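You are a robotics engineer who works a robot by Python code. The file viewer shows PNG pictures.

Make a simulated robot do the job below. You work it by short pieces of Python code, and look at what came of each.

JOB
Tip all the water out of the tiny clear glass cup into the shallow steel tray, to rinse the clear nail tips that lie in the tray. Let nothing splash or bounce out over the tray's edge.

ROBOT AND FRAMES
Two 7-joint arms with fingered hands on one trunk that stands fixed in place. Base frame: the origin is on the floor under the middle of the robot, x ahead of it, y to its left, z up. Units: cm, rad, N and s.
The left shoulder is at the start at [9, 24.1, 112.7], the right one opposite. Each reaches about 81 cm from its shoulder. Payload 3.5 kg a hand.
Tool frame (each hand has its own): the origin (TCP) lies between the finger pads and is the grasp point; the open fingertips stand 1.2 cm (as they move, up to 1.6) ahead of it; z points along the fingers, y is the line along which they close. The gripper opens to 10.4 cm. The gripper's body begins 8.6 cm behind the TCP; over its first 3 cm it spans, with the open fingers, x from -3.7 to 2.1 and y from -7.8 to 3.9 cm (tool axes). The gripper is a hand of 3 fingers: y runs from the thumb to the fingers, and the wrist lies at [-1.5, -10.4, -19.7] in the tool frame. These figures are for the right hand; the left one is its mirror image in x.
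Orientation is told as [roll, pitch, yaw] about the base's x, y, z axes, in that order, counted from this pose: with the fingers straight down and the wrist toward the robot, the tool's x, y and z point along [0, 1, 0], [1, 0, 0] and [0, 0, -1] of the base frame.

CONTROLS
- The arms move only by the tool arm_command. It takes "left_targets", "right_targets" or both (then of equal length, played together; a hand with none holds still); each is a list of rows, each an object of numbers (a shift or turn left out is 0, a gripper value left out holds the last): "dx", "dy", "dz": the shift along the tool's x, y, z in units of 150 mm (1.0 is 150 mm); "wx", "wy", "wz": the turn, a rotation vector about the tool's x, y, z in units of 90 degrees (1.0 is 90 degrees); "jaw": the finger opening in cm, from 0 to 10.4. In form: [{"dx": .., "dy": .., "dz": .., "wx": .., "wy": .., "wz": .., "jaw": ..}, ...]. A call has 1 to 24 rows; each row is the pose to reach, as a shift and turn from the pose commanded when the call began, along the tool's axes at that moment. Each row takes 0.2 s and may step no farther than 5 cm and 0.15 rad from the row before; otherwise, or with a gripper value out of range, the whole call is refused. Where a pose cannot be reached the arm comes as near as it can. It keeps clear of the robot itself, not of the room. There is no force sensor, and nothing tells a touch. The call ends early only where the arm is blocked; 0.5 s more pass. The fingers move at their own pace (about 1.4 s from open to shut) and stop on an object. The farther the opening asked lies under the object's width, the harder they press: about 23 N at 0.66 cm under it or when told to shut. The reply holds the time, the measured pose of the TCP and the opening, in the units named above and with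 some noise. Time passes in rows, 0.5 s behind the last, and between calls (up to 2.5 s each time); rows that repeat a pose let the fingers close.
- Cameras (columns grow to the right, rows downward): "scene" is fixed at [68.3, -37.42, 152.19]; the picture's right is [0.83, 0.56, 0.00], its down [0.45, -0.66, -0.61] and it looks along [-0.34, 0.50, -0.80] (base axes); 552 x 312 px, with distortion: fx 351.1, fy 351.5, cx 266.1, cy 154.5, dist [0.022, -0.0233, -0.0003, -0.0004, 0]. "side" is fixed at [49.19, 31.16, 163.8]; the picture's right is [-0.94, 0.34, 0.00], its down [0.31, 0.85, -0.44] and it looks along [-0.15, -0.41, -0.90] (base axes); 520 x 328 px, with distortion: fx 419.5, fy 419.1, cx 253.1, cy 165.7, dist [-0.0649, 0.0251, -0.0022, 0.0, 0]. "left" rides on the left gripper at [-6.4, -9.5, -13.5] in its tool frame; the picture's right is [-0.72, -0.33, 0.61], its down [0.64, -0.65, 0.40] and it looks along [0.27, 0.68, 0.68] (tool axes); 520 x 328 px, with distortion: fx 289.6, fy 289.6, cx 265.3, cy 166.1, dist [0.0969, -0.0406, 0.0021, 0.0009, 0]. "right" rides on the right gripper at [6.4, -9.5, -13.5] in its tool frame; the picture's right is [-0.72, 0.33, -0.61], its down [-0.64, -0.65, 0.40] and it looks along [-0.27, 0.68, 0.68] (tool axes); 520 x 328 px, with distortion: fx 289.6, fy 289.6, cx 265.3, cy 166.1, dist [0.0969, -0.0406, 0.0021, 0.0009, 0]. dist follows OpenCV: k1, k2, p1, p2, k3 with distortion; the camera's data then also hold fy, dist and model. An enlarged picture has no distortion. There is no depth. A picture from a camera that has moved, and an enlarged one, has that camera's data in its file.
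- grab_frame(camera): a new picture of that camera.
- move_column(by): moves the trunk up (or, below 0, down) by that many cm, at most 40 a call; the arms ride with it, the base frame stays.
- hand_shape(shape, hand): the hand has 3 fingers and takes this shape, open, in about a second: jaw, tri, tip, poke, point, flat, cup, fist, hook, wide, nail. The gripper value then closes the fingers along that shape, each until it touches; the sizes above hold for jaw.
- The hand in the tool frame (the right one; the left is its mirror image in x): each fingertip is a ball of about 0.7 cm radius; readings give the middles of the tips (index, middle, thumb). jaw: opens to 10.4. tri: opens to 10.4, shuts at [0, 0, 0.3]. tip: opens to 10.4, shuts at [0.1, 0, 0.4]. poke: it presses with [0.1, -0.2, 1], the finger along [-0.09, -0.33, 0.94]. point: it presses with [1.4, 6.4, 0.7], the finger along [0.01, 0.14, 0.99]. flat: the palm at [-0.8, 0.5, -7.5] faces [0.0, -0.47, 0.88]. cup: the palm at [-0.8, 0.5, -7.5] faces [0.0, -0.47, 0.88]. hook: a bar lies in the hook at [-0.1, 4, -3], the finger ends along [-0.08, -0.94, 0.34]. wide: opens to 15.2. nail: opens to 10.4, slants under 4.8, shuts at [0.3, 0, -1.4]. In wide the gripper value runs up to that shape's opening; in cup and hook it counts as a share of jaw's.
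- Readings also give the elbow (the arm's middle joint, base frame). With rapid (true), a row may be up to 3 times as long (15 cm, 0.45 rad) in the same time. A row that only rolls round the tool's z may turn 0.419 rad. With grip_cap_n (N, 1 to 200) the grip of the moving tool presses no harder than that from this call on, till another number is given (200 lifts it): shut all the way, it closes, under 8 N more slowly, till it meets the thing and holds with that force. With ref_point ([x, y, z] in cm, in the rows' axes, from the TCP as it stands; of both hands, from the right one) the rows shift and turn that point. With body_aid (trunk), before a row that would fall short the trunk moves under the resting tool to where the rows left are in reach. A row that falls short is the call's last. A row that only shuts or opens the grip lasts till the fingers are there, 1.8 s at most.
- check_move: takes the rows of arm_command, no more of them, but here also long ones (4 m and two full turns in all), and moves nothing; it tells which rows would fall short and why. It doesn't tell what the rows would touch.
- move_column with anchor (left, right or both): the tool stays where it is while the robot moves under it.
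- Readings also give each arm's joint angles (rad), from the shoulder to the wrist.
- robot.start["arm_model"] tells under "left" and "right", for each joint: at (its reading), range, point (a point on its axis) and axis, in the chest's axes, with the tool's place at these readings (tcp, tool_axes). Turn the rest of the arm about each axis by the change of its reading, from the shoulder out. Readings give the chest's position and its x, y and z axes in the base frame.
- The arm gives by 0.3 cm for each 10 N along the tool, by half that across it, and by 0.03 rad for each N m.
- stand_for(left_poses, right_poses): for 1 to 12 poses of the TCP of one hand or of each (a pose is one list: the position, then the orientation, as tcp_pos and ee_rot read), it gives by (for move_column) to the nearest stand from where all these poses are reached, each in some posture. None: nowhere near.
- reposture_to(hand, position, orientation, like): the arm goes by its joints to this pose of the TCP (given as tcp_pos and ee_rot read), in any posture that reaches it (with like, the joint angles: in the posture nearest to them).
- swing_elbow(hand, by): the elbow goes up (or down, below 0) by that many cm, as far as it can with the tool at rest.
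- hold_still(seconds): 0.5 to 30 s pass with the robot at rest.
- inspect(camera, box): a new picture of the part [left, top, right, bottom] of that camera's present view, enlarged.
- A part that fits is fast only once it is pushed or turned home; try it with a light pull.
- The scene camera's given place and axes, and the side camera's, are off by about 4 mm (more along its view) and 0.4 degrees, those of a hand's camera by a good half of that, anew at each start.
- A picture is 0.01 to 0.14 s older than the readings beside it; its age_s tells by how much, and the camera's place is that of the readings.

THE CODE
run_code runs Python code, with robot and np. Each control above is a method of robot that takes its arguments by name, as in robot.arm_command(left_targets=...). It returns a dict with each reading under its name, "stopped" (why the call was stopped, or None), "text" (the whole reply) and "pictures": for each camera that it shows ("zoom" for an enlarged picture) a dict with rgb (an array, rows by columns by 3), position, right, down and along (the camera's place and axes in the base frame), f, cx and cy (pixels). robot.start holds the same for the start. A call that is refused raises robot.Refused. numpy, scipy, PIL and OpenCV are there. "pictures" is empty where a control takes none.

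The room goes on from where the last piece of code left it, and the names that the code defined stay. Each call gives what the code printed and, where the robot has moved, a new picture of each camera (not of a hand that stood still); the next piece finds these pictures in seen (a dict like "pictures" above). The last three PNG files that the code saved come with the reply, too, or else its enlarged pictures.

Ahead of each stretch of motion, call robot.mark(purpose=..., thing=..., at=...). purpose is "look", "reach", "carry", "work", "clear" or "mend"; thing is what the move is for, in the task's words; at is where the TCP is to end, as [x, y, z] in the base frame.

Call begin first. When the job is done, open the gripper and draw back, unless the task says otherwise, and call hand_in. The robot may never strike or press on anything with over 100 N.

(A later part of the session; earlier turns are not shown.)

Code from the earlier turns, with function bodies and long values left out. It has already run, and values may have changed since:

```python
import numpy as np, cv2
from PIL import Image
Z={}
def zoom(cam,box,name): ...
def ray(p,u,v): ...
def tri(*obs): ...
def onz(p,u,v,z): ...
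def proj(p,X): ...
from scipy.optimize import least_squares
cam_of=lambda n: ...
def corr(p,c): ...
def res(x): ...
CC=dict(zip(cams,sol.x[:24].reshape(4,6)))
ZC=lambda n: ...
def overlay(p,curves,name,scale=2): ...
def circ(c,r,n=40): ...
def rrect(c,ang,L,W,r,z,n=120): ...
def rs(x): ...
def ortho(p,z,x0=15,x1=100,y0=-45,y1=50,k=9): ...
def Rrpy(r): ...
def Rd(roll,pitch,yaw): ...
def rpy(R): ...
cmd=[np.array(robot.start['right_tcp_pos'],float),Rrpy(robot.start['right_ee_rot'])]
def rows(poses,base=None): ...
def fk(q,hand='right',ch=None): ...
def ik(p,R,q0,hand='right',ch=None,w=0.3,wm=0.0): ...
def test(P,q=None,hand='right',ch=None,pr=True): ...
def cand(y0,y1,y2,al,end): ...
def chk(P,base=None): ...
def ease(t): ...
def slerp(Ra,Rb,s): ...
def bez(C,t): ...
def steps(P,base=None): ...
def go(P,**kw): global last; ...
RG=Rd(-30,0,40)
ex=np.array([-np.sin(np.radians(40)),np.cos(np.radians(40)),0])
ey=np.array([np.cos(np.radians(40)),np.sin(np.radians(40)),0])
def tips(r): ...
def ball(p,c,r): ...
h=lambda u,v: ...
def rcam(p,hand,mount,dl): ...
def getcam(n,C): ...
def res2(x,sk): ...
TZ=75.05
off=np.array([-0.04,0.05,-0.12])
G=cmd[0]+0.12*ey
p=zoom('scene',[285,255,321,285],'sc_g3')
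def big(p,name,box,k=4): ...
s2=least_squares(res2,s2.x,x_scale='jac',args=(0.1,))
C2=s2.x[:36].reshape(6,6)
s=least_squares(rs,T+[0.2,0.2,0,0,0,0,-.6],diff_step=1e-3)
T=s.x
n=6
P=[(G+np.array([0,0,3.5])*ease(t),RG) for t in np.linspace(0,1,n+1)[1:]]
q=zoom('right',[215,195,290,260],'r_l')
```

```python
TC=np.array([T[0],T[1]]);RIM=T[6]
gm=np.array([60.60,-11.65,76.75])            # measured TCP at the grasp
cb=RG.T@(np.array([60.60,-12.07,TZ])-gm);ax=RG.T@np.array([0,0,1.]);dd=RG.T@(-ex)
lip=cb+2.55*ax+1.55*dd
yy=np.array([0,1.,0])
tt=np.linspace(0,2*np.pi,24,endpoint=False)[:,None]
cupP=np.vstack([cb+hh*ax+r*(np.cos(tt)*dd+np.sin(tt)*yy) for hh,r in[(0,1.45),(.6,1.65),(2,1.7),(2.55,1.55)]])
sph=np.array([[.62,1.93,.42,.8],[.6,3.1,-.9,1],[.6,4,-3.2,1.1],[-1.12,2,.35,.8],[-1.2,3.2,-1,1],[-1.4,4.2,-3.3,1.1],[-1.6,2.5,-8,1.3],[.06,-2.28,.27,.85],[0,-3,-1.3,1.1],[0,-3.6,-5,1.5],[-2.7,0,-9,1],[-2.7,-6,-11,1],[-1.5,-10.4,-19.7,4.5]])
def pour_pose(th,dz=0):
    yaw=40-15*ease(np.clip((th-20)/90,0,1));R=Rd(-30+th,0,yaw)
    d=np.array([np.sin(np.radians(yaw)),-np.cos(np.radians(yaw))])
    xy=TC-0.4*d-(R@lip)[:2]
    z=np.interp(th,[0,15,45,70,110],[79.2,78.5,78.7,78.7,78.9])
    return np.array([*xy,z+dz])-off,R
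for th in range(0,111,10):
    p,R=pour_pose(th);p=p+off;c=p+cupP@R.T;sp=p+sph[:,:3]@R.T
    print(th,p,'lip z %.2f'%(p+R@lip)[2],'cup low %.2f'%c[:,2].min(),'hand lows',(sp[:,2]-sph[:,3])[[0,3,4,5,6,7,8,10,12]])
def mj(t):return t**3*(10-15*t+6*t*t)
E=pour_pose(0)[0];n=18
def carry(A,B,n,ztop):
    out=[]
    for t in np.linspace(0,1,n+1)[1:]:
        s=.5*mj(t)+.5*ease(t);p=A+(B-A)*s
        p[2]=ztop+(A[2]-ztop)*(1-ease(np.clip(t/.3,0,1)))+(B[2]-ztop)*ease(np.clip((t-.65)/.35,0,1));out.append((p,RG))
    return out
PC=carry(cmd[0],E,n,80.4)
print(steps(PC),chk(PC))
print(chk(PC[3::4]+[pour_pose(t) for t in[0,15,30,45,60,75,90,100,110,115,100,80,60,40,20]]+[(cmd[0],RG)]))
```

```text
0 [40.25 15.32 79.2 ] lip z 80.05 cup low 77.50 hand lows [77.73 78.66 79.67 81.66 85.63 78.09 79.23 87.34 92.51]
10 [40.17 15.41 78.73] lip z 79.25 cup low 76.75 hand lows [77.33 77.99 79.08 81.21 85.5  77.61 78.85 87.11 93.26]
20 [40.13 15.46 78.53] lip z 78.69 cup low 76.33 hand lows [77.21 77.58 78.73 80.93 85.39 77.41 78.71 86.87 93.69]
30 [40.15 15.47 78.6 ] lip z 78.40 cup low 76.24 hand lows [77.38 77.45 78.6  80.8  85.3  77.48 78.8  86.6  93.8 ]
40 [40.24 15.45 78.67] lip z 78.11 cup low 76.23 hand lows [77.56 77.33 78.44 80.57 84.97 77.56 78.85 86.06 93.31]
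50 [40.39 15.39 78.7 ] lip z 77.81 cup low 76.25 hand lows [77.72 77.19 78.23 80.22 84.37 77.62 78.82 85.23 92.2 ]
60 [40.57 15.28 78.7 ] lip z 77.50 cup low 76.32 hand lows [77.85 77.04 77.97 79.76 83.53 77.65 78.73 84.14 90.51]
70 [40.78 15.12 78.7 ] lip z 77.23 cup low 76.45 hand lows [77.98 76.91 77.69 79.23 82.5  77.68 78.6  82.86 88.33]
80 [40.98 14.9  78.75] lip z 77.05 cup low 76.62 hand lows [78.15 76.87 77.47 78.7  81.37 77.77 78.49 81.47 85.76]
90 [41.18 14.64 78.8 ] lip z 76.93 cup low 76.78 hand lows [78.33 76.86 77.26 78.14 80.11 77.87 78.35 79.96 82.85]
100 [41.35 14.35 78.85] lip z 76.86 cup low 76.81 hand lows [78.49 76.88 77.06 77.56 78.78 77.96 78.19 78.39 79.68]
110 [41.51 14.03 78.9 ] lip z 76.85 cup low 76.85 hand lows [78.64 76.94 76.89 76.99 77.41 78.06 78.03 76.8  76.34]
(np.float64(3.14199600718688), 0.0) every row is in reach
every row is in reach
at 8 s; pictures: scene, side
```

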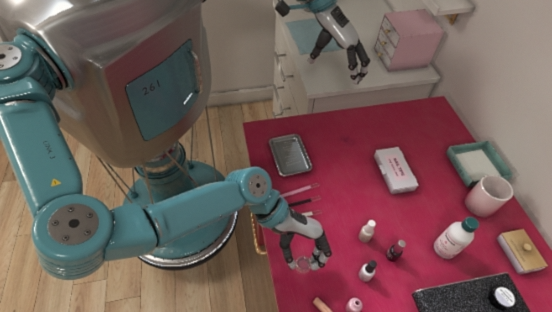

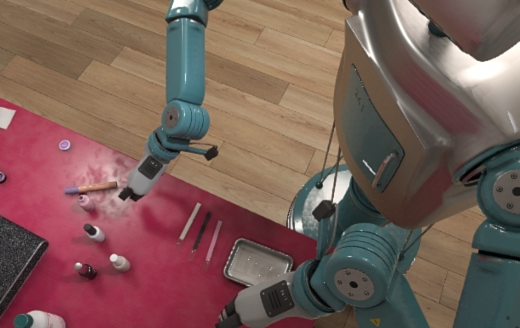

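```python
robot.mark(purpose='carry',thing='tiny clear glass cup',at=[round(float(v),1) for v in E])
go(PC)
zoom('right',[140,110,340,328],'r_t');zoom('scene',[250,120,330,185],'sc_t');zoom('left',[400,170,520,328],'l_t');
```

```text
clock: 12.1
left_tcp_pos: [45.2, 24.15, 99.57]
left_ee_rot: [0.0, 0.0, 0.002]
left_grip_width: 10.36
left_shape: jaw
left_fingertips: [[-0.59, 5.82, 0.31], [1.09, 5.9, 0.36], [-0.01, -5.89, 0.29]]
left_joint angles: [1.152, 0.923, -0.564, 2.391, 1.016, -1.895, 1.012]
left_elbow: [26.22, 47.06, 103.36]
right_tcp_pos: [40.18, 15.22, 79.29]
right_ee_rot: [-0.523, -0.002, 0.702]
right_grip_width: 2.69
right_shape: jaw
right_fingertips: [[0.62, 1.93, 0.42], [-1.09, 2.0, 0.31], [-0.12, -2.22, 0.31]]
right_joint angles: [1.26, -0.309, -1.738, 1.541, -2.848, 1.71, -2.18]
right_elbow: [33.17, -12.16, 98.59]
right joints allow a turn about the tool's z of: [0.175, -0.873]
trunk travel left (down, up): [-22.5, 52.9]
chest position: [7.05, 0.13, 113.1]
chest axes: [[0.9808, 0.0, -0.1951], [0.0, 1.0, 0.0], [0.1951, 0.0, 0.9808]]
cmd [40.29 15.27 79.32] [-30.   0.  40.]
r_t (327, 520, 3) {'position': array([25.05, 18.6 , 87.65]), 'right': array([ 0.45, -0.03,  0.89]), 'down': array([-0.01, -1.  , -0.03]), 'along': array([ 0.89,  0.  , -0.45]), 'f': 444.6, 'cx': 297.6, 'cy': 85.8, 'age_s': 0.023}
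sc_t (315, 552, 3) {'position': array([ 68.3 , -37.42, 152.19]), 'right': array([0.83, 0.56, 0.  ]), 'down': array([ 0.45, -0.66, -0.61]), 'along': array([-0.34,  0.5 , -0.8 ]), 'f': 1701.7, 'cx': 160.2, 'cy': 166.9, 'age_s': 0.103}
l_t (327, 520, 3) {'position': array([ 35.77,  17.71, 113.15]), 'right': array([-0.33, -0.72, -0.61]), 'down': array([-0.65,  0.64, -0.4 ]), 'along': array([ 0.68,  0.27, -0.68]), 'f': 624.2, 'cx': -35.8, 'cy': -7.3, 'age_s': 0.022}
at 12 s; pictures: scene, right, side, r_t.png, sc_t.png, l_t.png
```

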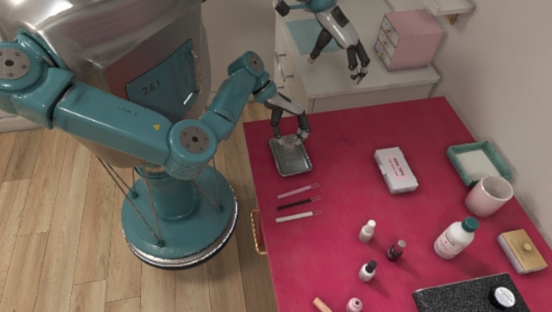

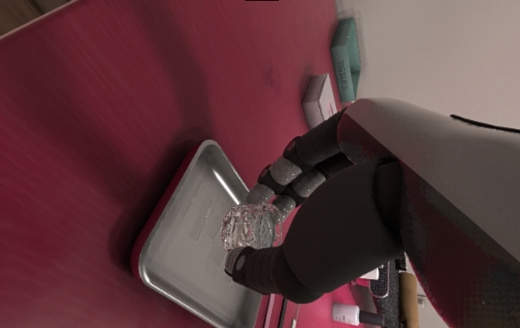

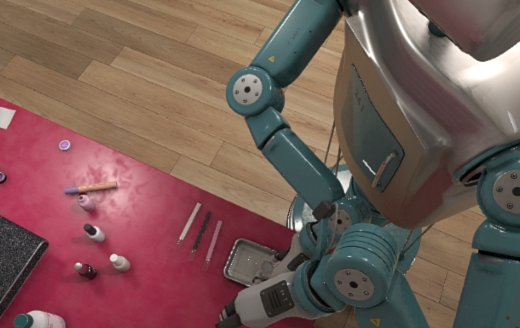

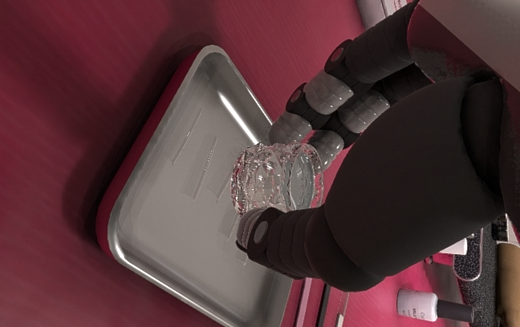

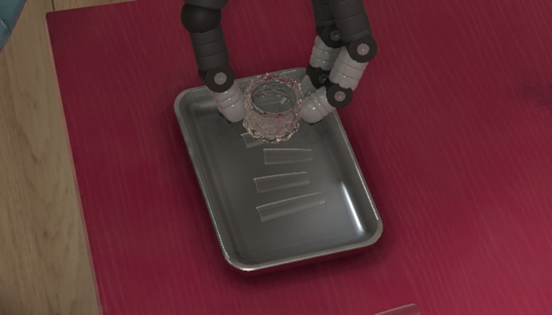

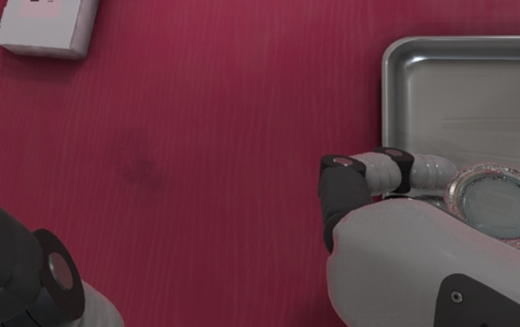

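```python
hand3=(np.array(last['right_tcp_pos']),Rrpy(last['right_ee_rot']))
p=rcam(Z['r_t'],hand3,C2[2],np.zeros(6))
cw=hand3[0]+cupP@hand3[1].T
overlay(p,[(rrect(T[:2],*T[2:]),(0,255,0)),(cw[:24],(0,255,255)),(cw[-24:],(255,255,0))],'o1')
overlay(ZC('sc_t'),[(rrect(T[:2],*T[2:]),(0,255,0)),(cw[:24],(0,255,255)),(cw[-24:],(255,255,0))],'o2');
ths=np.r_[0,np.cumsum([1.5,3,3.5,3,2.5,2.5]+[2.5]*8+[3]*10)]
print(ths)
P1=[pour_pose(t) for t in ths[1:]];print(steps(P1),chk(P1))
print(chk([pour_pose(t) for t in np.linspace(5,112,24)]))
```

```text
[ 0.   1.5  4.5  8.  11.  13.5 16.  18.5 21.  23.5 26.  28.5 31.  33.5 36.  39.  42.  45.  48.  51.  54.  57.  60.  63.  66. ]
(np.float64(0.16796243263848987), 0.06108652381980155) every row is in reach
every row is in reach
at 12 s; pictures: scene, side, o1.png, o2.png
```

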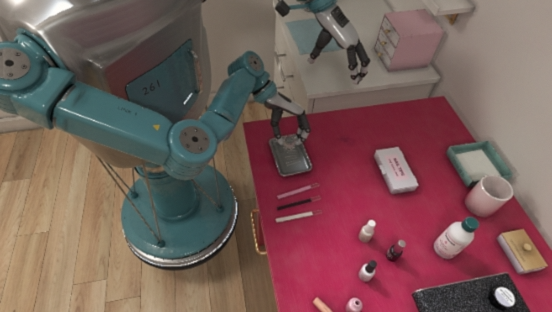

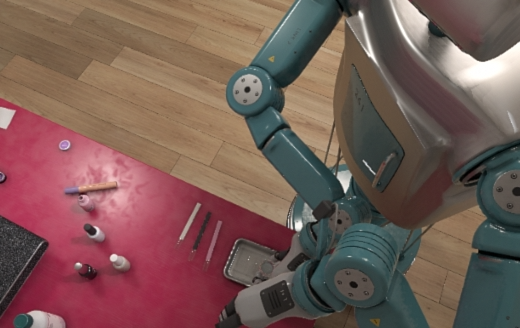

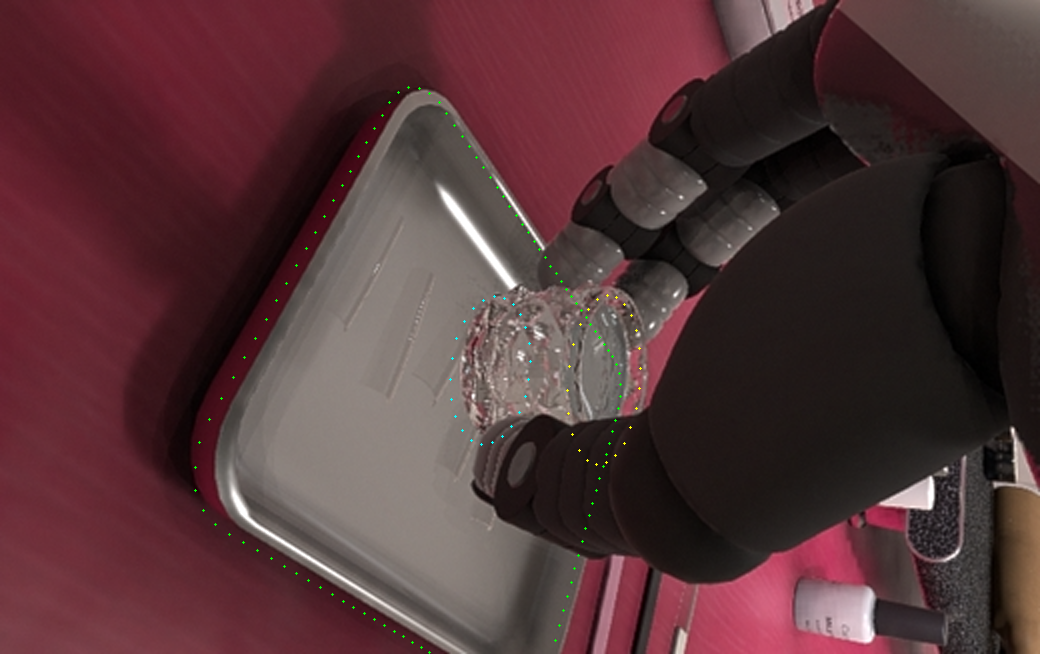

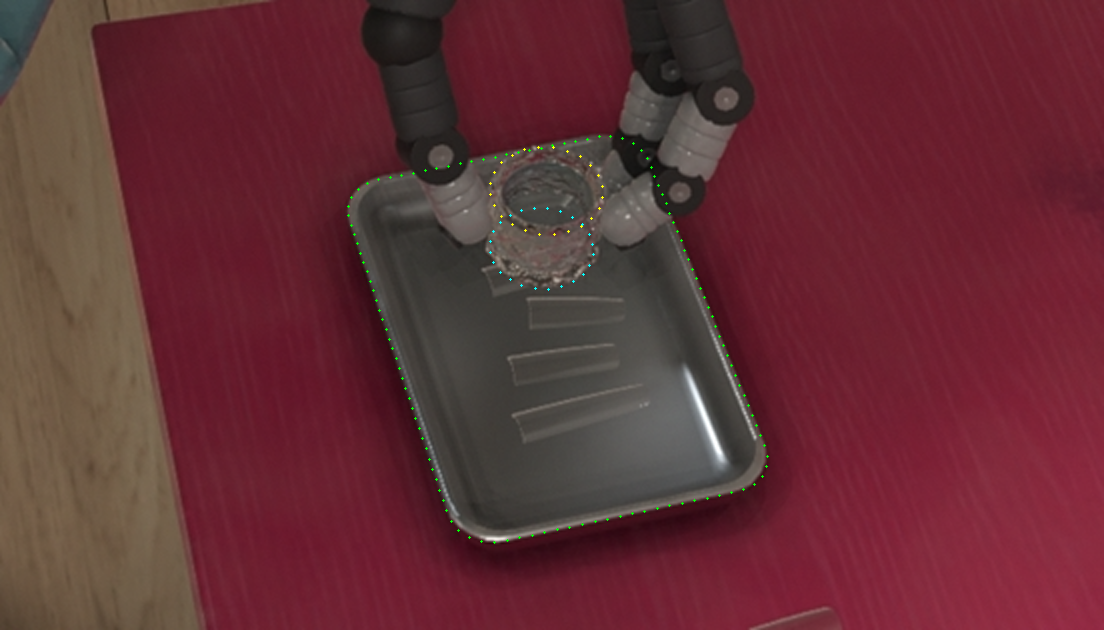

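```python
robot.mark(purpose='work',thing='tip the water from the cup into the steel tray',at=[round(float(v),1) for v in P1[-1][0]])
go(P1)
zoom('right',[140,130,340,328],'r_p1');zoom('side',[210,228,305,298],'si_p1');zoom('left',[400,170,520,328],'l_p1');
```

```text
clock: 17.4
left_tcp_pos: [45.22, 24.16, 99.55]
left_ee_rot: [0.0, 0.0, 0.002]
left_grip_width: 10.36
left_shape: jaw
left_fingertips: [[-0.59, 5.82, 0.31], [1.09, 5.9, 0.36], [-0.01, -5.89, 0.29]]
left_joint angles: [1.148, 0.925, -0.564, 2.391, 1.014, -1.894, 1.012]
left_elbow: [26.01, 47.06, 103.38]
right_tcp_pos: [40.75, 15.07, 78.72]
right_ee_rot: [0.626, -0.005, 0.561]
right_grip_width: 2.6
right_shape: jaw
right_fingertips: [[0.62, 1.93, 0.42], [-1.14, 1.98, 0.32], [-0.12, -2.22, 0.31]]
right_joint angles: [1.004, 0.232, -1.351, 1.737, -2.463, 0.826, -2.056]
right_elbow: [31.12, -28.2, 92.43]
right joints allow a turn about the tool's z of: [2.094, -0.349]
trunk travel left (down, up): [-22.5, 52.9]
chest position: [6.93, -0.01, 113.24]
chest axes: [[0.9809, 0.0, -0.1945], [0.0, 1.0, -0.0001], [0.1945, 0.0001, 0.9809]]
cmd [40.73 15.14 78.82] [36.    0.   32.25]
r_p1 (327, 520, 3) {'position': array([34.05,  7.8 , 93.35]), 'right': array([ 0.78, -0.63,  0.08]), 'down': array([-0.4 , -0.58, -0.71]), 'along': array([ 0.49,  0.52, -0.7 ]), 'f': 490.4, 'cx': 301.6, 'cy': 61.0, 'age_s': 0.046}
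si_p1 (327, 520, 3) {'position': array([ 49.19,  31.16, 163.8 ]), 'right': array([-0.94,  0.34,  0.  ]), 'down': array([ 0.31,  0.85, -0.44]), 'along': array([-0.15, -0.41, -0.9 ]), 'f': 1930.1, 'cx': 239.3, 'cy': -287.9, 'age_s': 0.102}
l_p1 (327, 520, 3) {'position': array([ 35.76,  17.71, 113.15]), 'right': array([-0.33, -0.72, -0.61]), 'down': array([-0.65,  0.64, -0.4 ]), 'along': array([ 0.68,  0.27, -0.68]), 'f': 624.2, 'cx': -35.8, 'cy': -7.3, 'age_s': 0.027}
at 18 s; pictures: scene, right, side, r_p1.png, si_p1.png, l_p1.png
```

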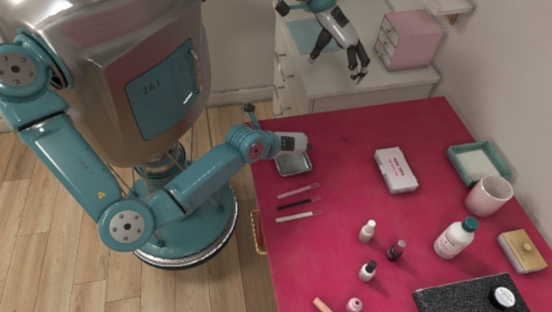

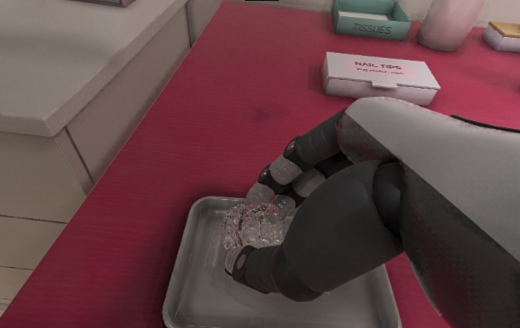

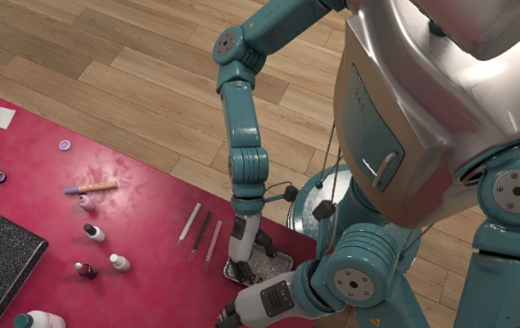

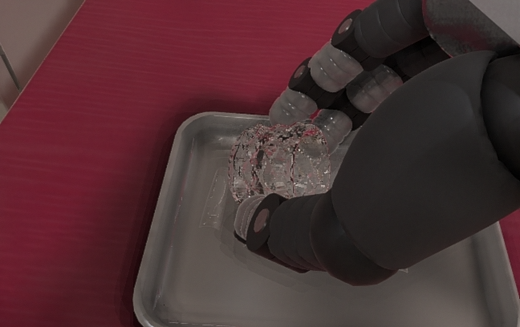

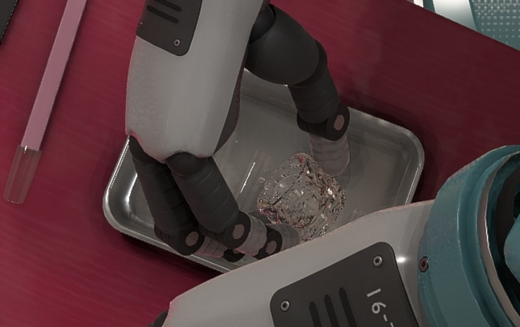

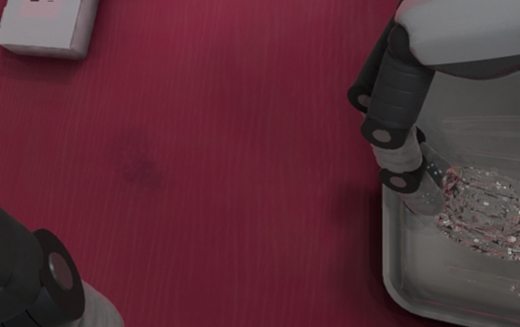

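```python
ths=66+np.cumsum([1.5,2.5]+[3]*6+[4]*5+[2.5,1.5]);print(ths)
P2=[pour_pose(t,0.3*np.clip((t-75)/35,0,1)) for t in ths];print(steps(P2),chk(P2))
print(chk(P2[1::2]+[P2[-1]]+[pour_pose(t,1) for t in(100,85,70,55,40)]+[(G+[0,0,3.5],RG)]))
robot.mark(purpose='work',thing='tip the water from the cup into the steel tray',at=[round(float(v),1) for v in P2[-1][0]])
if 'every' in chk(P2):
    go(P2+[P2[-1]]*5)
    zoom('right',[190,170,330,300],'r_p2');zoom('side',[210,228,305,298],'si_p2');zoom('left',[400,170,520,328],'l_p2');
```

```text
[ 67.5  70.   73.   76.   79.   82.   85.   88.   92.   96.  100.  104.  108.  110.5 112. ]
(np.float64(0.15272362212466337), 0.07084590516048489) every row is in reach
every row is in reach
clock: 22.4
left_tcp_pos: [45.21, 24.16, 99.55]
left_ee_rot: [0.0, 0.0, 0.002]
left_grip_width: 10.36
left_shape: jaw
left_fingertips: [[-0.59, 5.82, 0.31], [1.09, 5.9, 0.36], [-0.01, -5.89, 0.29]]
left_joint angles: [1.152, 0.925, -0.564, 2.391, 1.016, -1.895, 1.012]
left_elbow: [26.16, 47.4, 103.41]
right_tcp_pos: [41.54, 13.89, 79.2]
right_ee_rot: [1.43, 0.003, 0.435]
right_grip_width: 2.71
right_shape: jaw
right_fingertips: [[0.62, 1.93, 0.42], [-1.0, 1.97, 0.41], [0.02, -2.21, 0.32]]
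right_joint angles: [1.25, 0.29, -1.998, 1.429, -1.963, -0.471, -1.745]
right_elbow: [34.2, -29.99, 96.81]
right joints allow a turn about the tool's z of: [2.443, -1.047]
trunk travel left (down, up): [-22.5, 52.9]
chest position: [7.02, -0.08, 113.26]
chest axes: [[0.9808, 0.0, -0.1952], [0.0, 1.0, 0.0], [0.1952, 0.0, 0.9808]]
cmd [41.58 13.91 79.32] [82.  0. 25.]
r_p2 (327, 520, 3) {'position': array([38.08, -1.34, 87.41]), 'right': array([ 0.59, -0.51, -0.63]), 'down': array([-0.72,  0.  , -0.69]), 'along': array([ 0.35,  0.86, -0.36]), 'f': 744.8, 'cx': 273.4, 'cy': -9.9, 'age_s': 0.026}
si_p2 (327, 520, 3) {'position': array([ 49.19,  31.16, 163.8 ]), 'right': array([-0.94,  0.34,  0.  ]), 'down': array([ 0.31,  0.85, -0.44]), 'along': array([-0.15, -0.41, -0.9 ]), 'f': 1930.1, 'cx': 239.3, 'cy': -287.9, 'age_s': 0.065}
l_p2 (327, 520, 3) {'position': array([ 35.76,  17.71, 113.15]), 'right': array([-0.33, -0.72, -0.61]), 'down': array([-0.65,  0.64, -0.4 ]), 'along': array([ 0.68,  0.27, -0.68]), 'f': 624.2, 'cx': -35.8, 'cy': -7.3, 'age_s': 0.017}
at 23 s; pictures: scene, right, side, r_p2.png, si_p2.png, l_p2.png
```

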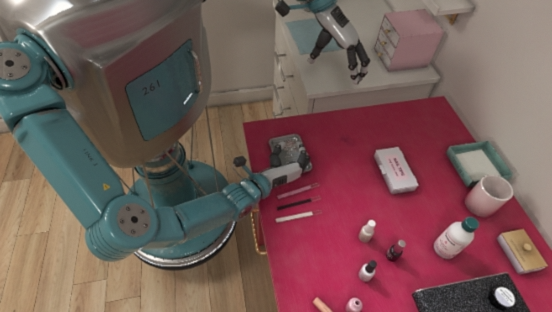

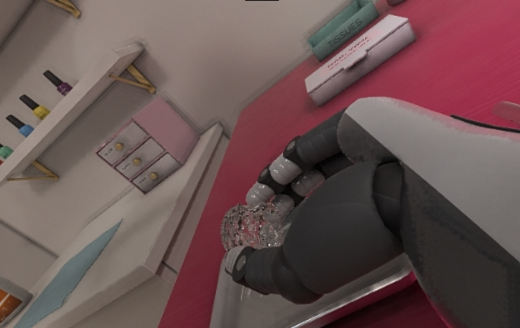

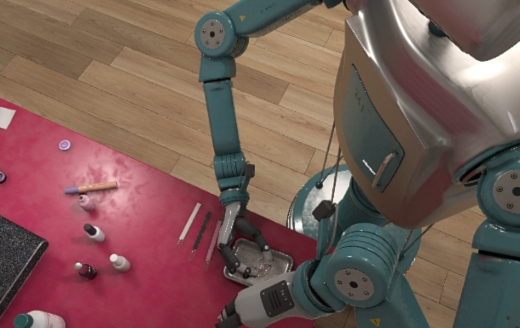

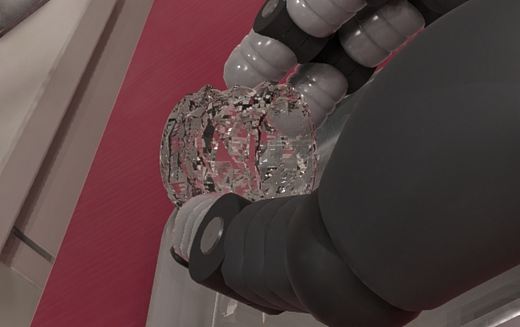

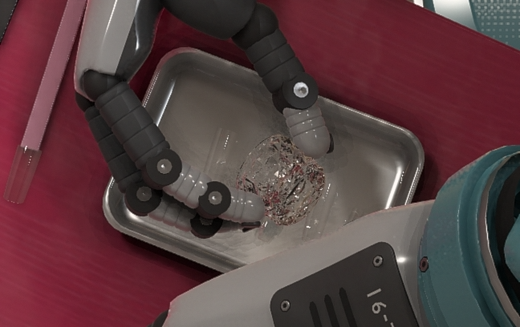

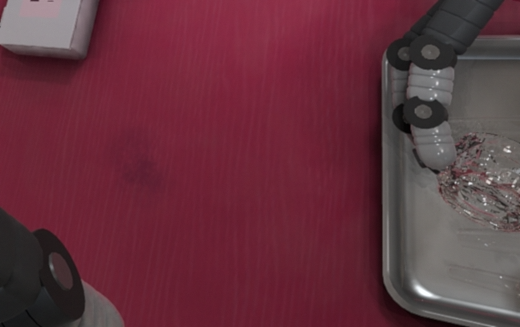

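```python
q=zoom('right',[215,185,300,260],'r_p3');Image.fromarray(big(q,'',(60,0,460,327),2)).save('c1.png')
q=zoom('scene',[258,128,322,182],'sc_p3');Image.fromarray(big(q,'',(60,0,500,315),2)).save('c2.png')
q=zoom('side',[225,240,290,285],'si_p3');Image.fromarray(big(q,'',(0,0,520,327),2)).save('c3.png')
```

```text
r_p3 (327, 520, 3) {'position': array([38.08, -1.34, 87.41]), 'right': array([ 0.59, -0.51, -0.63]), 'down': array([-0.72,  0.  , -0.69]), 'along': array([ 0.35,  0.86, -0.36]), 'f': 1281.3, 'cx': 294.2, 'cy': -83.2, 'age_s': 0.035}
sc_p3 (315, 552, 3) {'position': array([ 68.3 , -37.42, 152.19]), 'right': array([0.83, 0.56, 0.  ]), 'down': array([ 0.45, -0.66, -0.61]), 'along': array([-0.34,  0.5 , -0.8 ]), 'f': 2050.5, 'cx': 136.5, 'cy': 154.2, 'age_s': 0.082}
si_p3 (327, 520, 3) {'position': array([ 49.19,  31.16, 163.8 ]), 'right': array([-0.94,  0.34,  0.  ]), 'down': array([ 0.31,  0.85, -0.44]), 'along': array([-0.15, -0.41, -0.9 ]), 'f': 3008.8, 'cx': 228.0, 'cy': -535.6, 'age_s': 0.108}
at 24 s; pictures: c2.png, si_p3.png, c3.png
```

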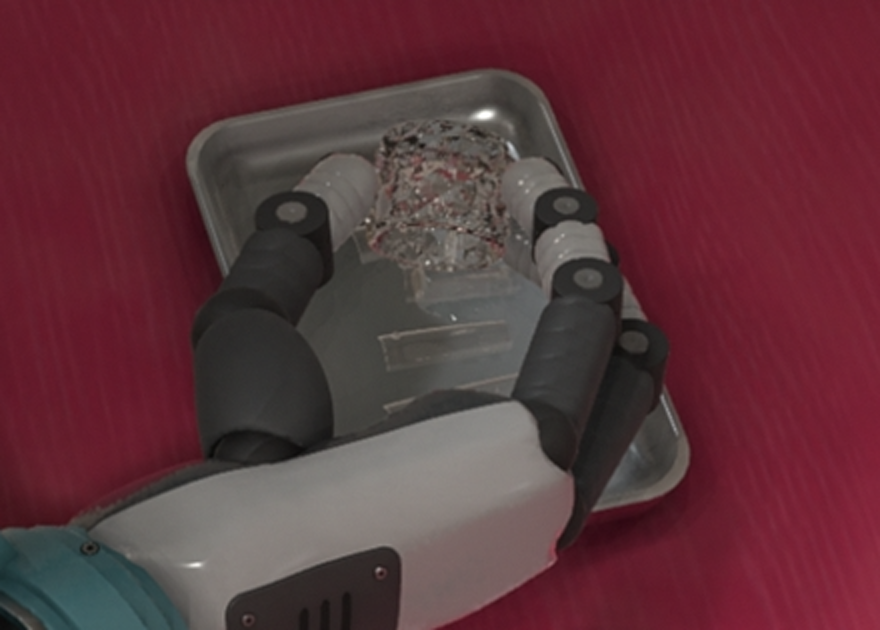

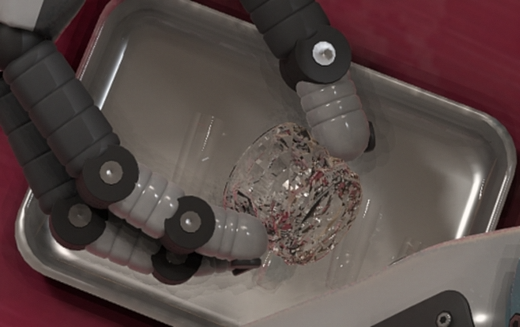

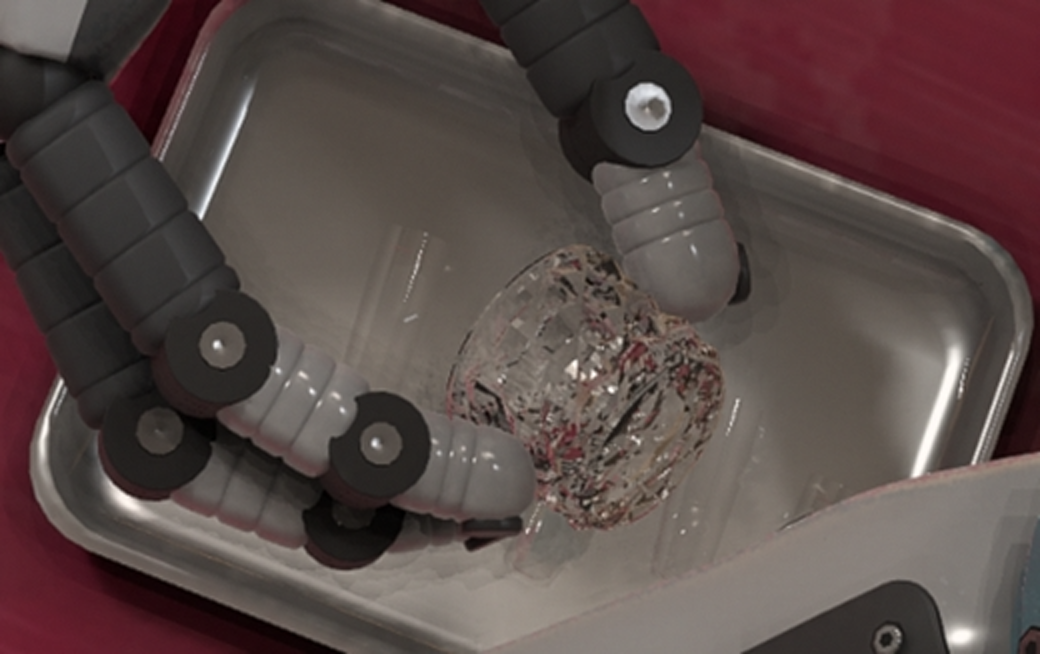

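```python
n=24;A=cmd[0].copy();B=G+[0,0,1.5];PB=[]
for t in np.linspace(0,1,n+1)[1:]:
    u=np.clip(t/.85,0,1);th=112*(1-(.6*ease(u)+.4*u))
    s=ease(np.clip((t-.25)/.75,0,1))
    p=A+(B-A)*s
    p[2]=A[2]+(81-A[2])*ease(np.clip(t/.35,0,1))+(B[2]-81)*ease(np.clip((t-.72)/.28,0,1))
    PB.append((p,Rd(-30+th,0,40-15*th/112)))
c=chk(PB);print(steps(PB),c)
for p,R in PB[::3]:
    sp=p+off+sph[:,:3]@R.T;print(p,np.degrees(rpy(R))[0].round(0),(sp[:,2]-sph[:,3]).min().round(1),(p+off+cupP@R.T)[:,2].min().round(1))
if 'every' in c:
    robot.mark(purpose='carry',thing='tiny clear glass cup',at=[round(float(v),1) for v in G])
    go(PB)
    zoom('right',[215,195,290,260],'r_b4');zoom('scene',[285,250,321,285],'sc_b4');zoom('scene',[250,125,330,185],'sc_tray2');
```

```text
(np.float64(2.6447318719815276), 0.12553442934706235) every row is in reach
[41.58 13.91 79.39] 79.0 76.9 77.2
[41.58 13.91 80.1 ] 66.0 78.0 77.9
[41.75 13.68 80.88] 48.0 78.9 78.6
[43.98 10.69 81.  ] 27.0 79.3 78.5
[47.97  5.32 81.  ] 6.0 79.6 78.5
[52.67 -0.99 81.  ] -12.0 79.5 78.7
[57.02 -6.83 80.57] -26.0 79.0 78.6
[ 59.96 -10.78  78.93] -30.0 77.3 77.1
clock: 28.8
left_tcp_pos: [45.21, 24.15, 99.55]
left_ee_rot: [0.0, 0.0, 0.002]
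left_grip_width: 10.36
left_shape: jaw
left_fingertips: [[-0.59, 5.82, 0.31], [1.09, 5.9, 0.36], [-0.01, -5.89, 0.29]]
left_joint angles: [1.152, 0.925, -0.564, 2.391, 1.016, -1.895, 1.012]
left_elbow: [26.16, 47.4, 103.41]
right_tcp_pos: [60.44, -11.73, 78.26]
right_ee_rot: [-0.526, 0.002, 0.7]
right_grip_width: 2.64
right_shape: jaw
right_fingertips: [[0.62, 1.93, 0.42], [-1.09, 1.95, 0.32], [0.02, -2.21, 0.32]]
right_joint angles: [1.497, 0.497, -1.761, 1.667, -2.697, 1.051, -2.435]
right_elbow: [35.54, -35.97, 104.55]
right joints allow a turn about the tool's z of: [2.269, -0.524]
trunk travel left (down, up): [-22.5, 52.9]
chest position: [7.02, -0.08, 113.27]
chest axes: [[0.9808, 0.0, -0.1951], [0.0, 1.0, 0.0], [0.1951, 0.0, 0.9808]]
cmd [ 60.61 -11.65  78.37] [-30.   0.  40.]
r_b4 (327, 520, 3) {'position': array([45.29, -8.35, 86.59]), 'right': array([ 0.45, -0.03,  0.89]), 'down': array([-0.01, -1.  , -0.03]), 'along': array([ 0.89,  0.  , -0.45]), 'f': 1480.2, 'cx': 325.0, 'cy': -147.0, 'age_s': 0.045}
sc_b4 (315, 552, 3) {'position': array([ 68.3 , -37.42, 152.19]), 'right': array([0.83, 0.56, 0.  ]), 'down': array([ 0.45, -0.66, -0.61]), 'along': array([-0.34,  0.5 , -0.8 ]), 'f': 3174.3, 'cx': -57.5, 'cy': -861.2, 'age_s': 0.093}
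sc_tray2 (315, 552, 3) {'position': array([ 68.3 , -37.42, 152.19]), 'right': array([0.83, 0.56, 0.  ]), 'down': array([ 0.45, -0.66, -0.61]), 'along': array([-0.34,  0.5 , -0.8 ]), 'f': 1844.3, 'cx': 150.5, 'cy': 154.5, 'age_s': 0.093}
at 29 s; pictures: scene, right, side, r_b4.png, sc_b4.png, sc_tray2.png
```

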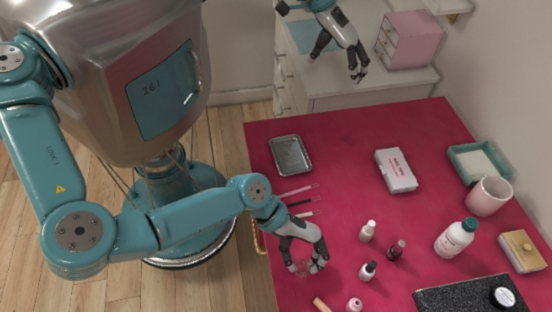

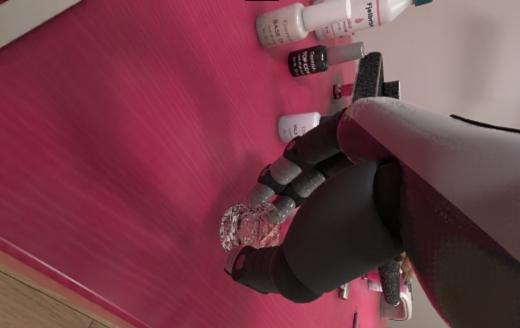

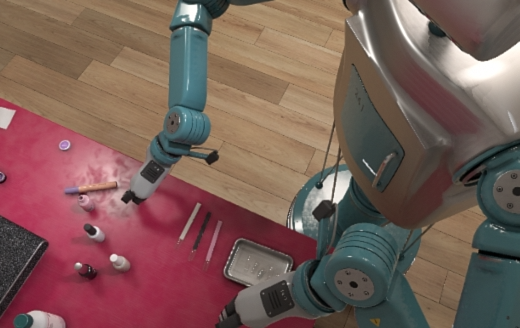

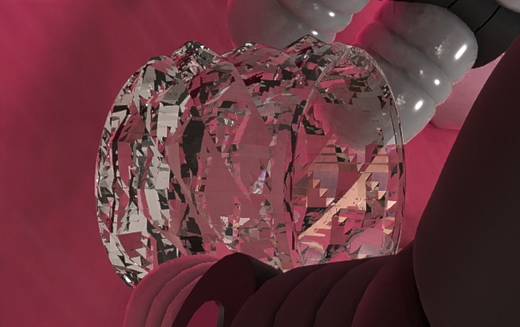

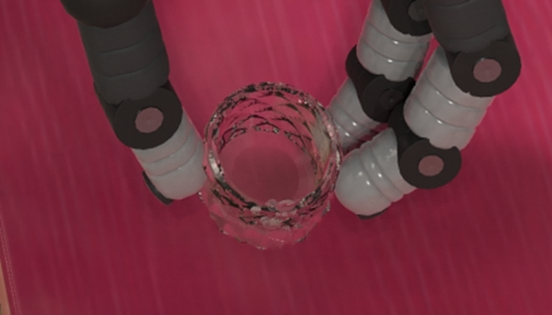

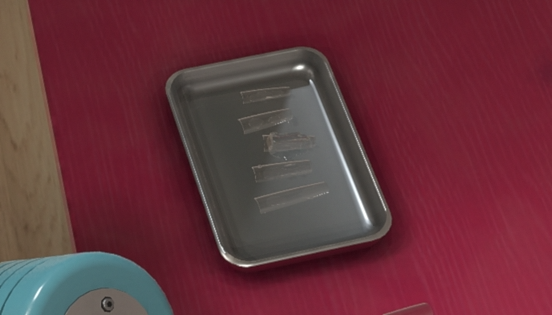

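```python
q=zoom('right',[215,195,290,260],'r_b5');a=big(q,'',(60,0,460,327),2)
b=big(Z['r_l'],'',(60,0,460,327),2);Image.fromarray(np.hstack([b,a])).save('c1.png')
q=zoom('side',[210,228,305,298],'si_tray2');Image.fromarray(big(q,'',(0,0,520,327),2)).save('c2.png')
Image.fromarray(np.hstack([big(Z['sc_tray'],'',(140,20,420,290),2),big(Z['sc_tray2'],'',(140,20,420,290),2)])).save('c3.png')
Image.open('c1.png').save('c1b.png');Image.open('c2.png').save('c2b.png');Image.open('c3.png').save('c3b.png')
```

```text
r_b5 (327, 520, 3) {'position': array([45.29, -8.35, 86.59]), 'right': array([ 0.45, -0.03,  0.89]), 'down': array([-0.01, -1.  , -0.03]), 'along': array([ 0.89,  0.  , -0.45]), 'f': 1480.2, 'cx': 325.0, 'cy': -147.0, 'age_s': 0.045}
si_tray2 (327, 520, 3) {'position': array([ 49.19,  31.16, 163.8 ]), 'right': array([-0.94,  0.34,  0.  ]), 'down': array([ 0.31,  0.85, -0.44]), 'along': array([-0.15, -0.41, -0.9 ]), 'f': 1930.1, 'cx': 239.3, 'cy': -287.9, 'age_s': 0.052}
at 29 s; pictures: c1b.png, c2b.png, c3b.png
```

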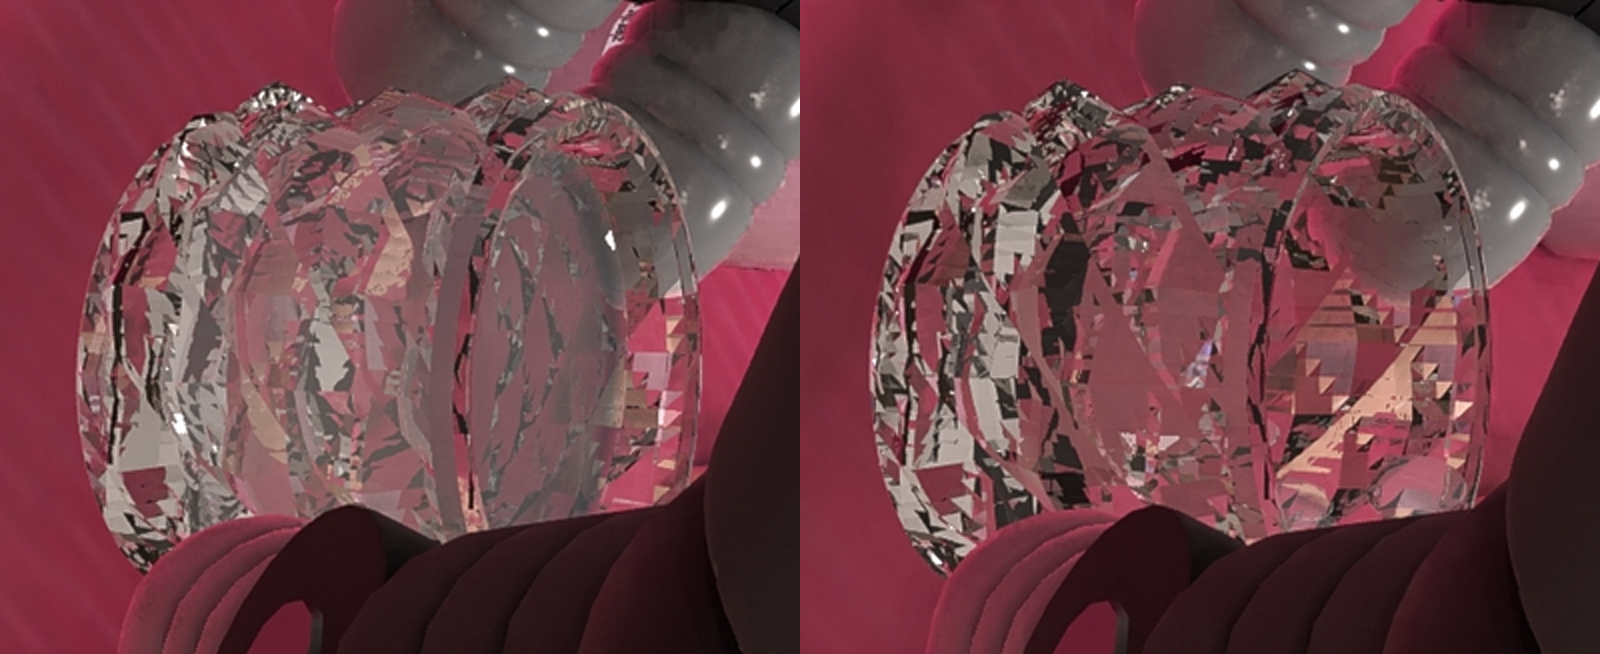

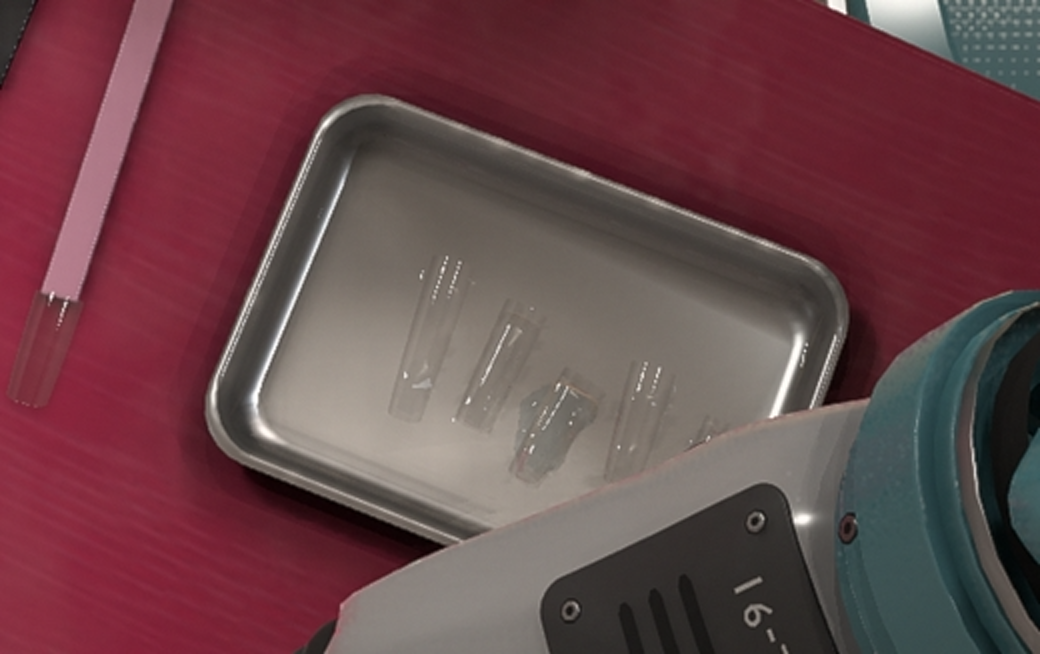

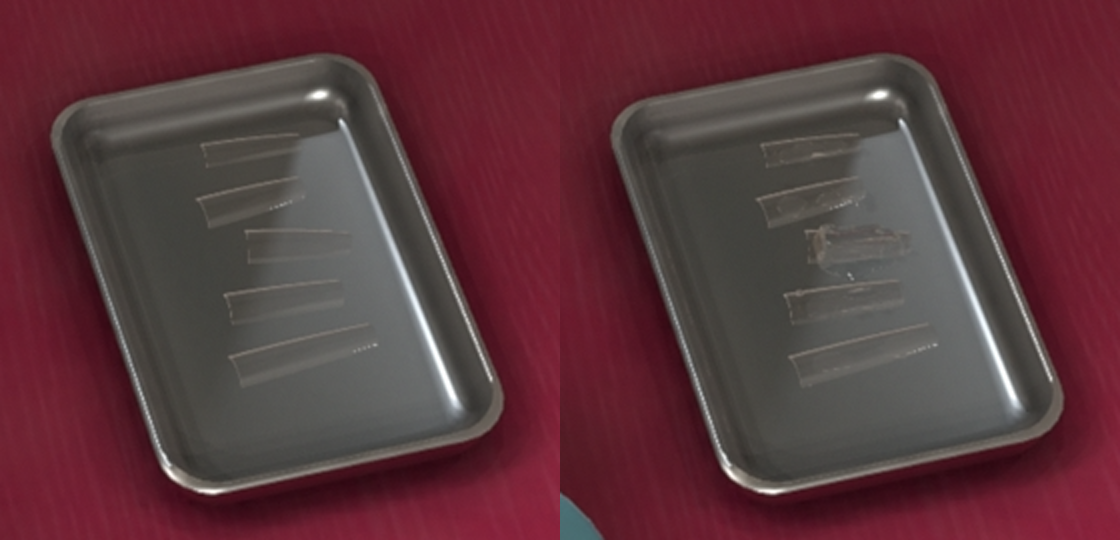

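```python
A=cmd[0].copy();D=G+[0.08,0.04,0.03];n=5
robot.mark(purpose='carry',thing='tiny clear glass cup',at=[round(float(v),1) for v in D])
go([(A+(D-A)*ease(t),RG) for t in np.linspace(0,1,n+1)[1:]])
if last['stopped'] is None and last['right_tcp_pos'][2]<77.0:
    U=np.array([55,-19,95.])
    robot.mark(purpose='clear',thing='tiny clear glass cup',at=[55,-19,95])
    go([(D,RG,5.5)])
    zoom('right',[200,160,330,290],'r_d');zoom('scene',[270,240,340,295],'sc_d');
```

```text
clock: 30.1
left_tcp_pos: [45.2, 24.15, 99.57]
left_ee_rot: [0.0, 0.0, 0.002]
left_grip_width: 10.36
left_shape: jaw
left_fingertips: [[-0.59, 5.82, 0.31], [1.09, 5.9, 0.36], [-0.01, -5.89, 0.29]]
left_joint angles: [1.152, 0.925, -0.564, 2.391, 1.014, -1.895, 1.012]
left_elbow: [26.16, 47.4, 103.41]
right_tcp_pos: [60.71, -11.62, 76.9]
right_ee_rot: [-0.528, 0.0, 0.7]
right_grip_width: 2.73
right_shape: jaw
right_fingertips: [[0.62, 1.93, 0.42], [-1.04, 1.98, 0.4], [0.02, -2.21, 0.32]]
right_joint angles: [1.47, 0.482, -1.77, 1.634, -2.726, 1.028, -2.421]
right_elbow: [35.58, -35.65, 103.96]
right joints allow a turn about the tool's z of: [2.269, -0.524]
trunk travel left (down, up): [-22.5, 52.9]
chest position: [7.0, -0.08, 113.28]
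chest axes: [[0.9808, 0.0, -0.1949], [0.0, 1.0, 0.0], [0.1949, 0.0, 0.9808]]
cmd [ 60.69 -11.61  76.9 ] [-30.   0.  40.]
clock: 31.7
left_tcp_pos: [45.21, 24.15, 99.56]
left_ee_rot: [0.0, 0.0, 0.002]
left_grip_width: 10.36
left_shape: jaw
left_fingertips: [[-0.59, 5.82, 0.31], [1.09, 5.9, 0.36], [-0.01, -5.89, 0.29]]
left_joint angles: [1.152, 0.925, -0.564, 2.391, 1.016, -1.895, 1.012]
left_elbow: [26.16, 47.4, 103.41]
right_tcp_pos: [60.69, -11.61, 76.85]
right_ee_rot: [-0.525, 0.001, 0.703]
right_grip_width: 5.39
right_shape: jaw
right_fingertips: [[0.63, 3.36, 0.33], [-1.11, 3.41, 0.44], [-0.14, -3.53, 0.35]]
right_joint angles: [1.47, 0.482, -1.77, 1.634, -2.726, 1.028, -2.421]
right_elbow: [35.58, -35.65, 103.96]
right joints allow a turn about the tool's z of: [2.269, -0.524]
trunk travel left (down, up): [-22.5, 52.9]
chest position: [7.01, -0.08, 113.28]
chest axes: [[0.9808, 0.0, -0.1951], [0.0, 1.0, 0.0], [0.1951, 0.0, 0.9808]]
cmd [ 60.69 -11.61  76.9 ] [-30.   0.  40.]
r_d (327, 520, 3) {'position': array([45.36, -8.3 , 85.19]), 'right': array([ 0.45, -0.03,  0.89]), 'down': array([-0.01, -1.  , -0.03]), 'along': array([ 0.89,  0.  , -0.45]), 'f': 742.0, 'cx': 260.7, 'cy': 15.6, 'age_s': 0.034}
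sc_d (315, 552, 3) {'position': array([ 68.3 , -37.42, 152.19]), 'right': array([0.83, 0.56, 0.  ]), 'down': array([ 0.45, -0.66, -0.61]), 'along': array([-0.34,  0.5 , -0.8 ]), 'f': 2019.1, 'cx': 52.5, 'cy': -490.6, 'age_s': 0.048}
at 32 s; pictures: scene, right, side, r_d.png, sc_d.png
```

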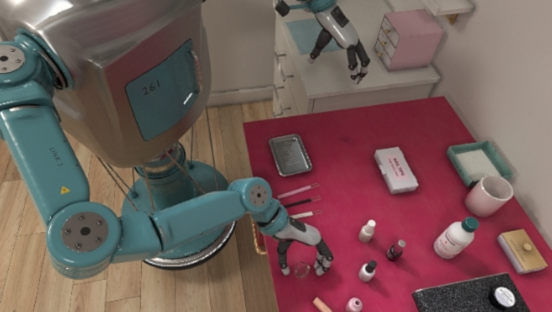

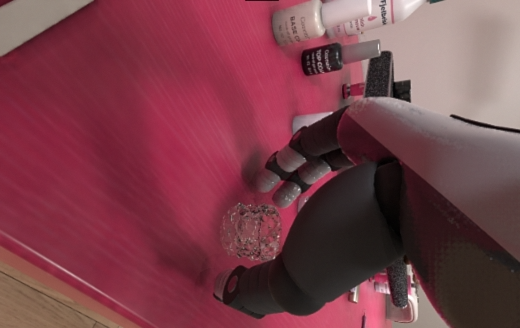

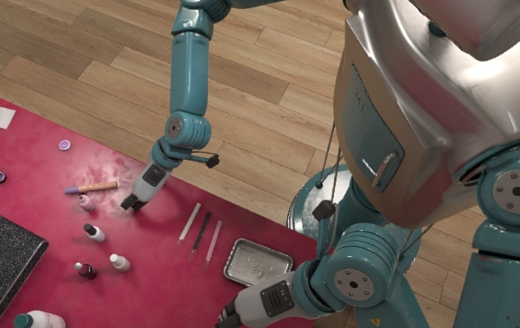

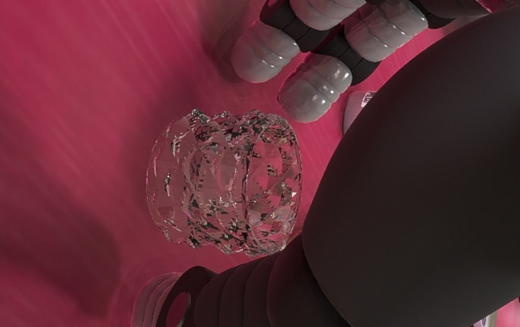

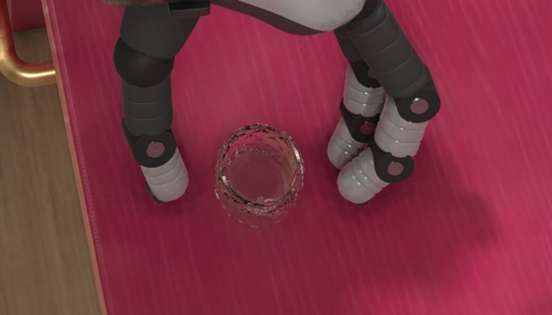

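```python
n=11;A=cmd[0].copy();RE=Rd(-10,0,15)
P=[(bez([A,A+[0,0,8],A+[-1,-1,13],U],ease(t)),slerp(RG,RE,ease(np.clip((t-.25)/.75,0,1))),5.5+4.9*np.clip((t-.2)/.6,0,1)) for t in np.linspace(0,1,n+1)[1:]]
print(steps(P))
go(P)
zoom('scene',[235,120,400,312],'sc_end');zoom('scene',[283,252,323,288],'sc_cend');zoom('left',[400,170,520,328],'l_end');
```

```text
(np.float64(2.6287354868216), 0.09994632738149811)
clock: 34.3
left_tcp_pos: [45.21, 24.16, 99.55]
left_ee_rot: [0.0, 0.0, 0.002]
left_grip_width: 10.36
left_shape: jaw
left_fingertips: [[-0.59, 5.82, 0.31], [1.09, 5.9, 0.36], [-0.01, -5.89, 0.29]]
left_joint angles: [1.152, 0.925, -0.564, 2.391, 1.016, -1.895, 1.012]
left_elbow: [26.16, 47.4, 103.41]
right_tcp_pos: [54.94, -19.0, 94.89]
right_ee_rot: [-0.176, -0.007, 0.264]
right_grip_width: 10.12
right_shape: jaw
right_fingertips: [[0.7, 5.77, 0.14], [-1.08, 5.9, 0.4], [-0.06, -5.87, 0.14]]
right_joint angles: [1.744, 0.84, -1.48, 2.03, -2.173, 1.377, -2.234]
right_elbow: [31.27, -44.78, 112.42]
right joints allow a turn about the tool's z of: [5.411, -0.524]
trunk travel left (down, up): [-22.5, 52.9]
chest position: [7.01, -0.08, 113.27]
chest axes: [[0.9808, 0.0, -0.1951], [0.0, 1.0, 0.0], [0.1951, 0.0, 0.9808]]
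cmd [ 55. -19.  95.] [-10.   0.  15.]
sc_end (315, 552, 3) {'position': array([ 68.3 , -37.42, 152.19]), 'right': array([0.83, 0.56, 0.  ]), 'down': array([ 0.45, -0.66, -0.61]), 'along': array([-0.34,  0.5 , -0.8 ]), 'f': 577.1, 'cx': 191.7, 'cy': 56.5, 'age_s': 0.055}
sc_cend (315, 552, 3) {'position': array([ 68.3 , -37.42, 152.19]), 'right': array([0.83, 0.56, 0.  ]), 'down': array([ 0.45, -0.66, -0.61]), 'along': array([-0.34,  0.5 , -0.8 ]), 'f': 3085.3, 'cx': -48.2, 'cy': -854.7, 'age_s': 0.055}
l_end (327, 520, 3) {'position': array([ 35.76,  17.71, 113.15]), 'right': array([-0.33, -0.72, -0.61]), 'down': array([-0.65,  0.64, -0.4 ]), 'along': array([ 0.68,  0.27, -0.68]), 'f': 624.2, 'cx': -35.8, 'cy': -7.3, 'age_s': 0.04}
at 34 s; pictures: scene, right, side, sc_end.png, sc_cend.png, l_end.png
```

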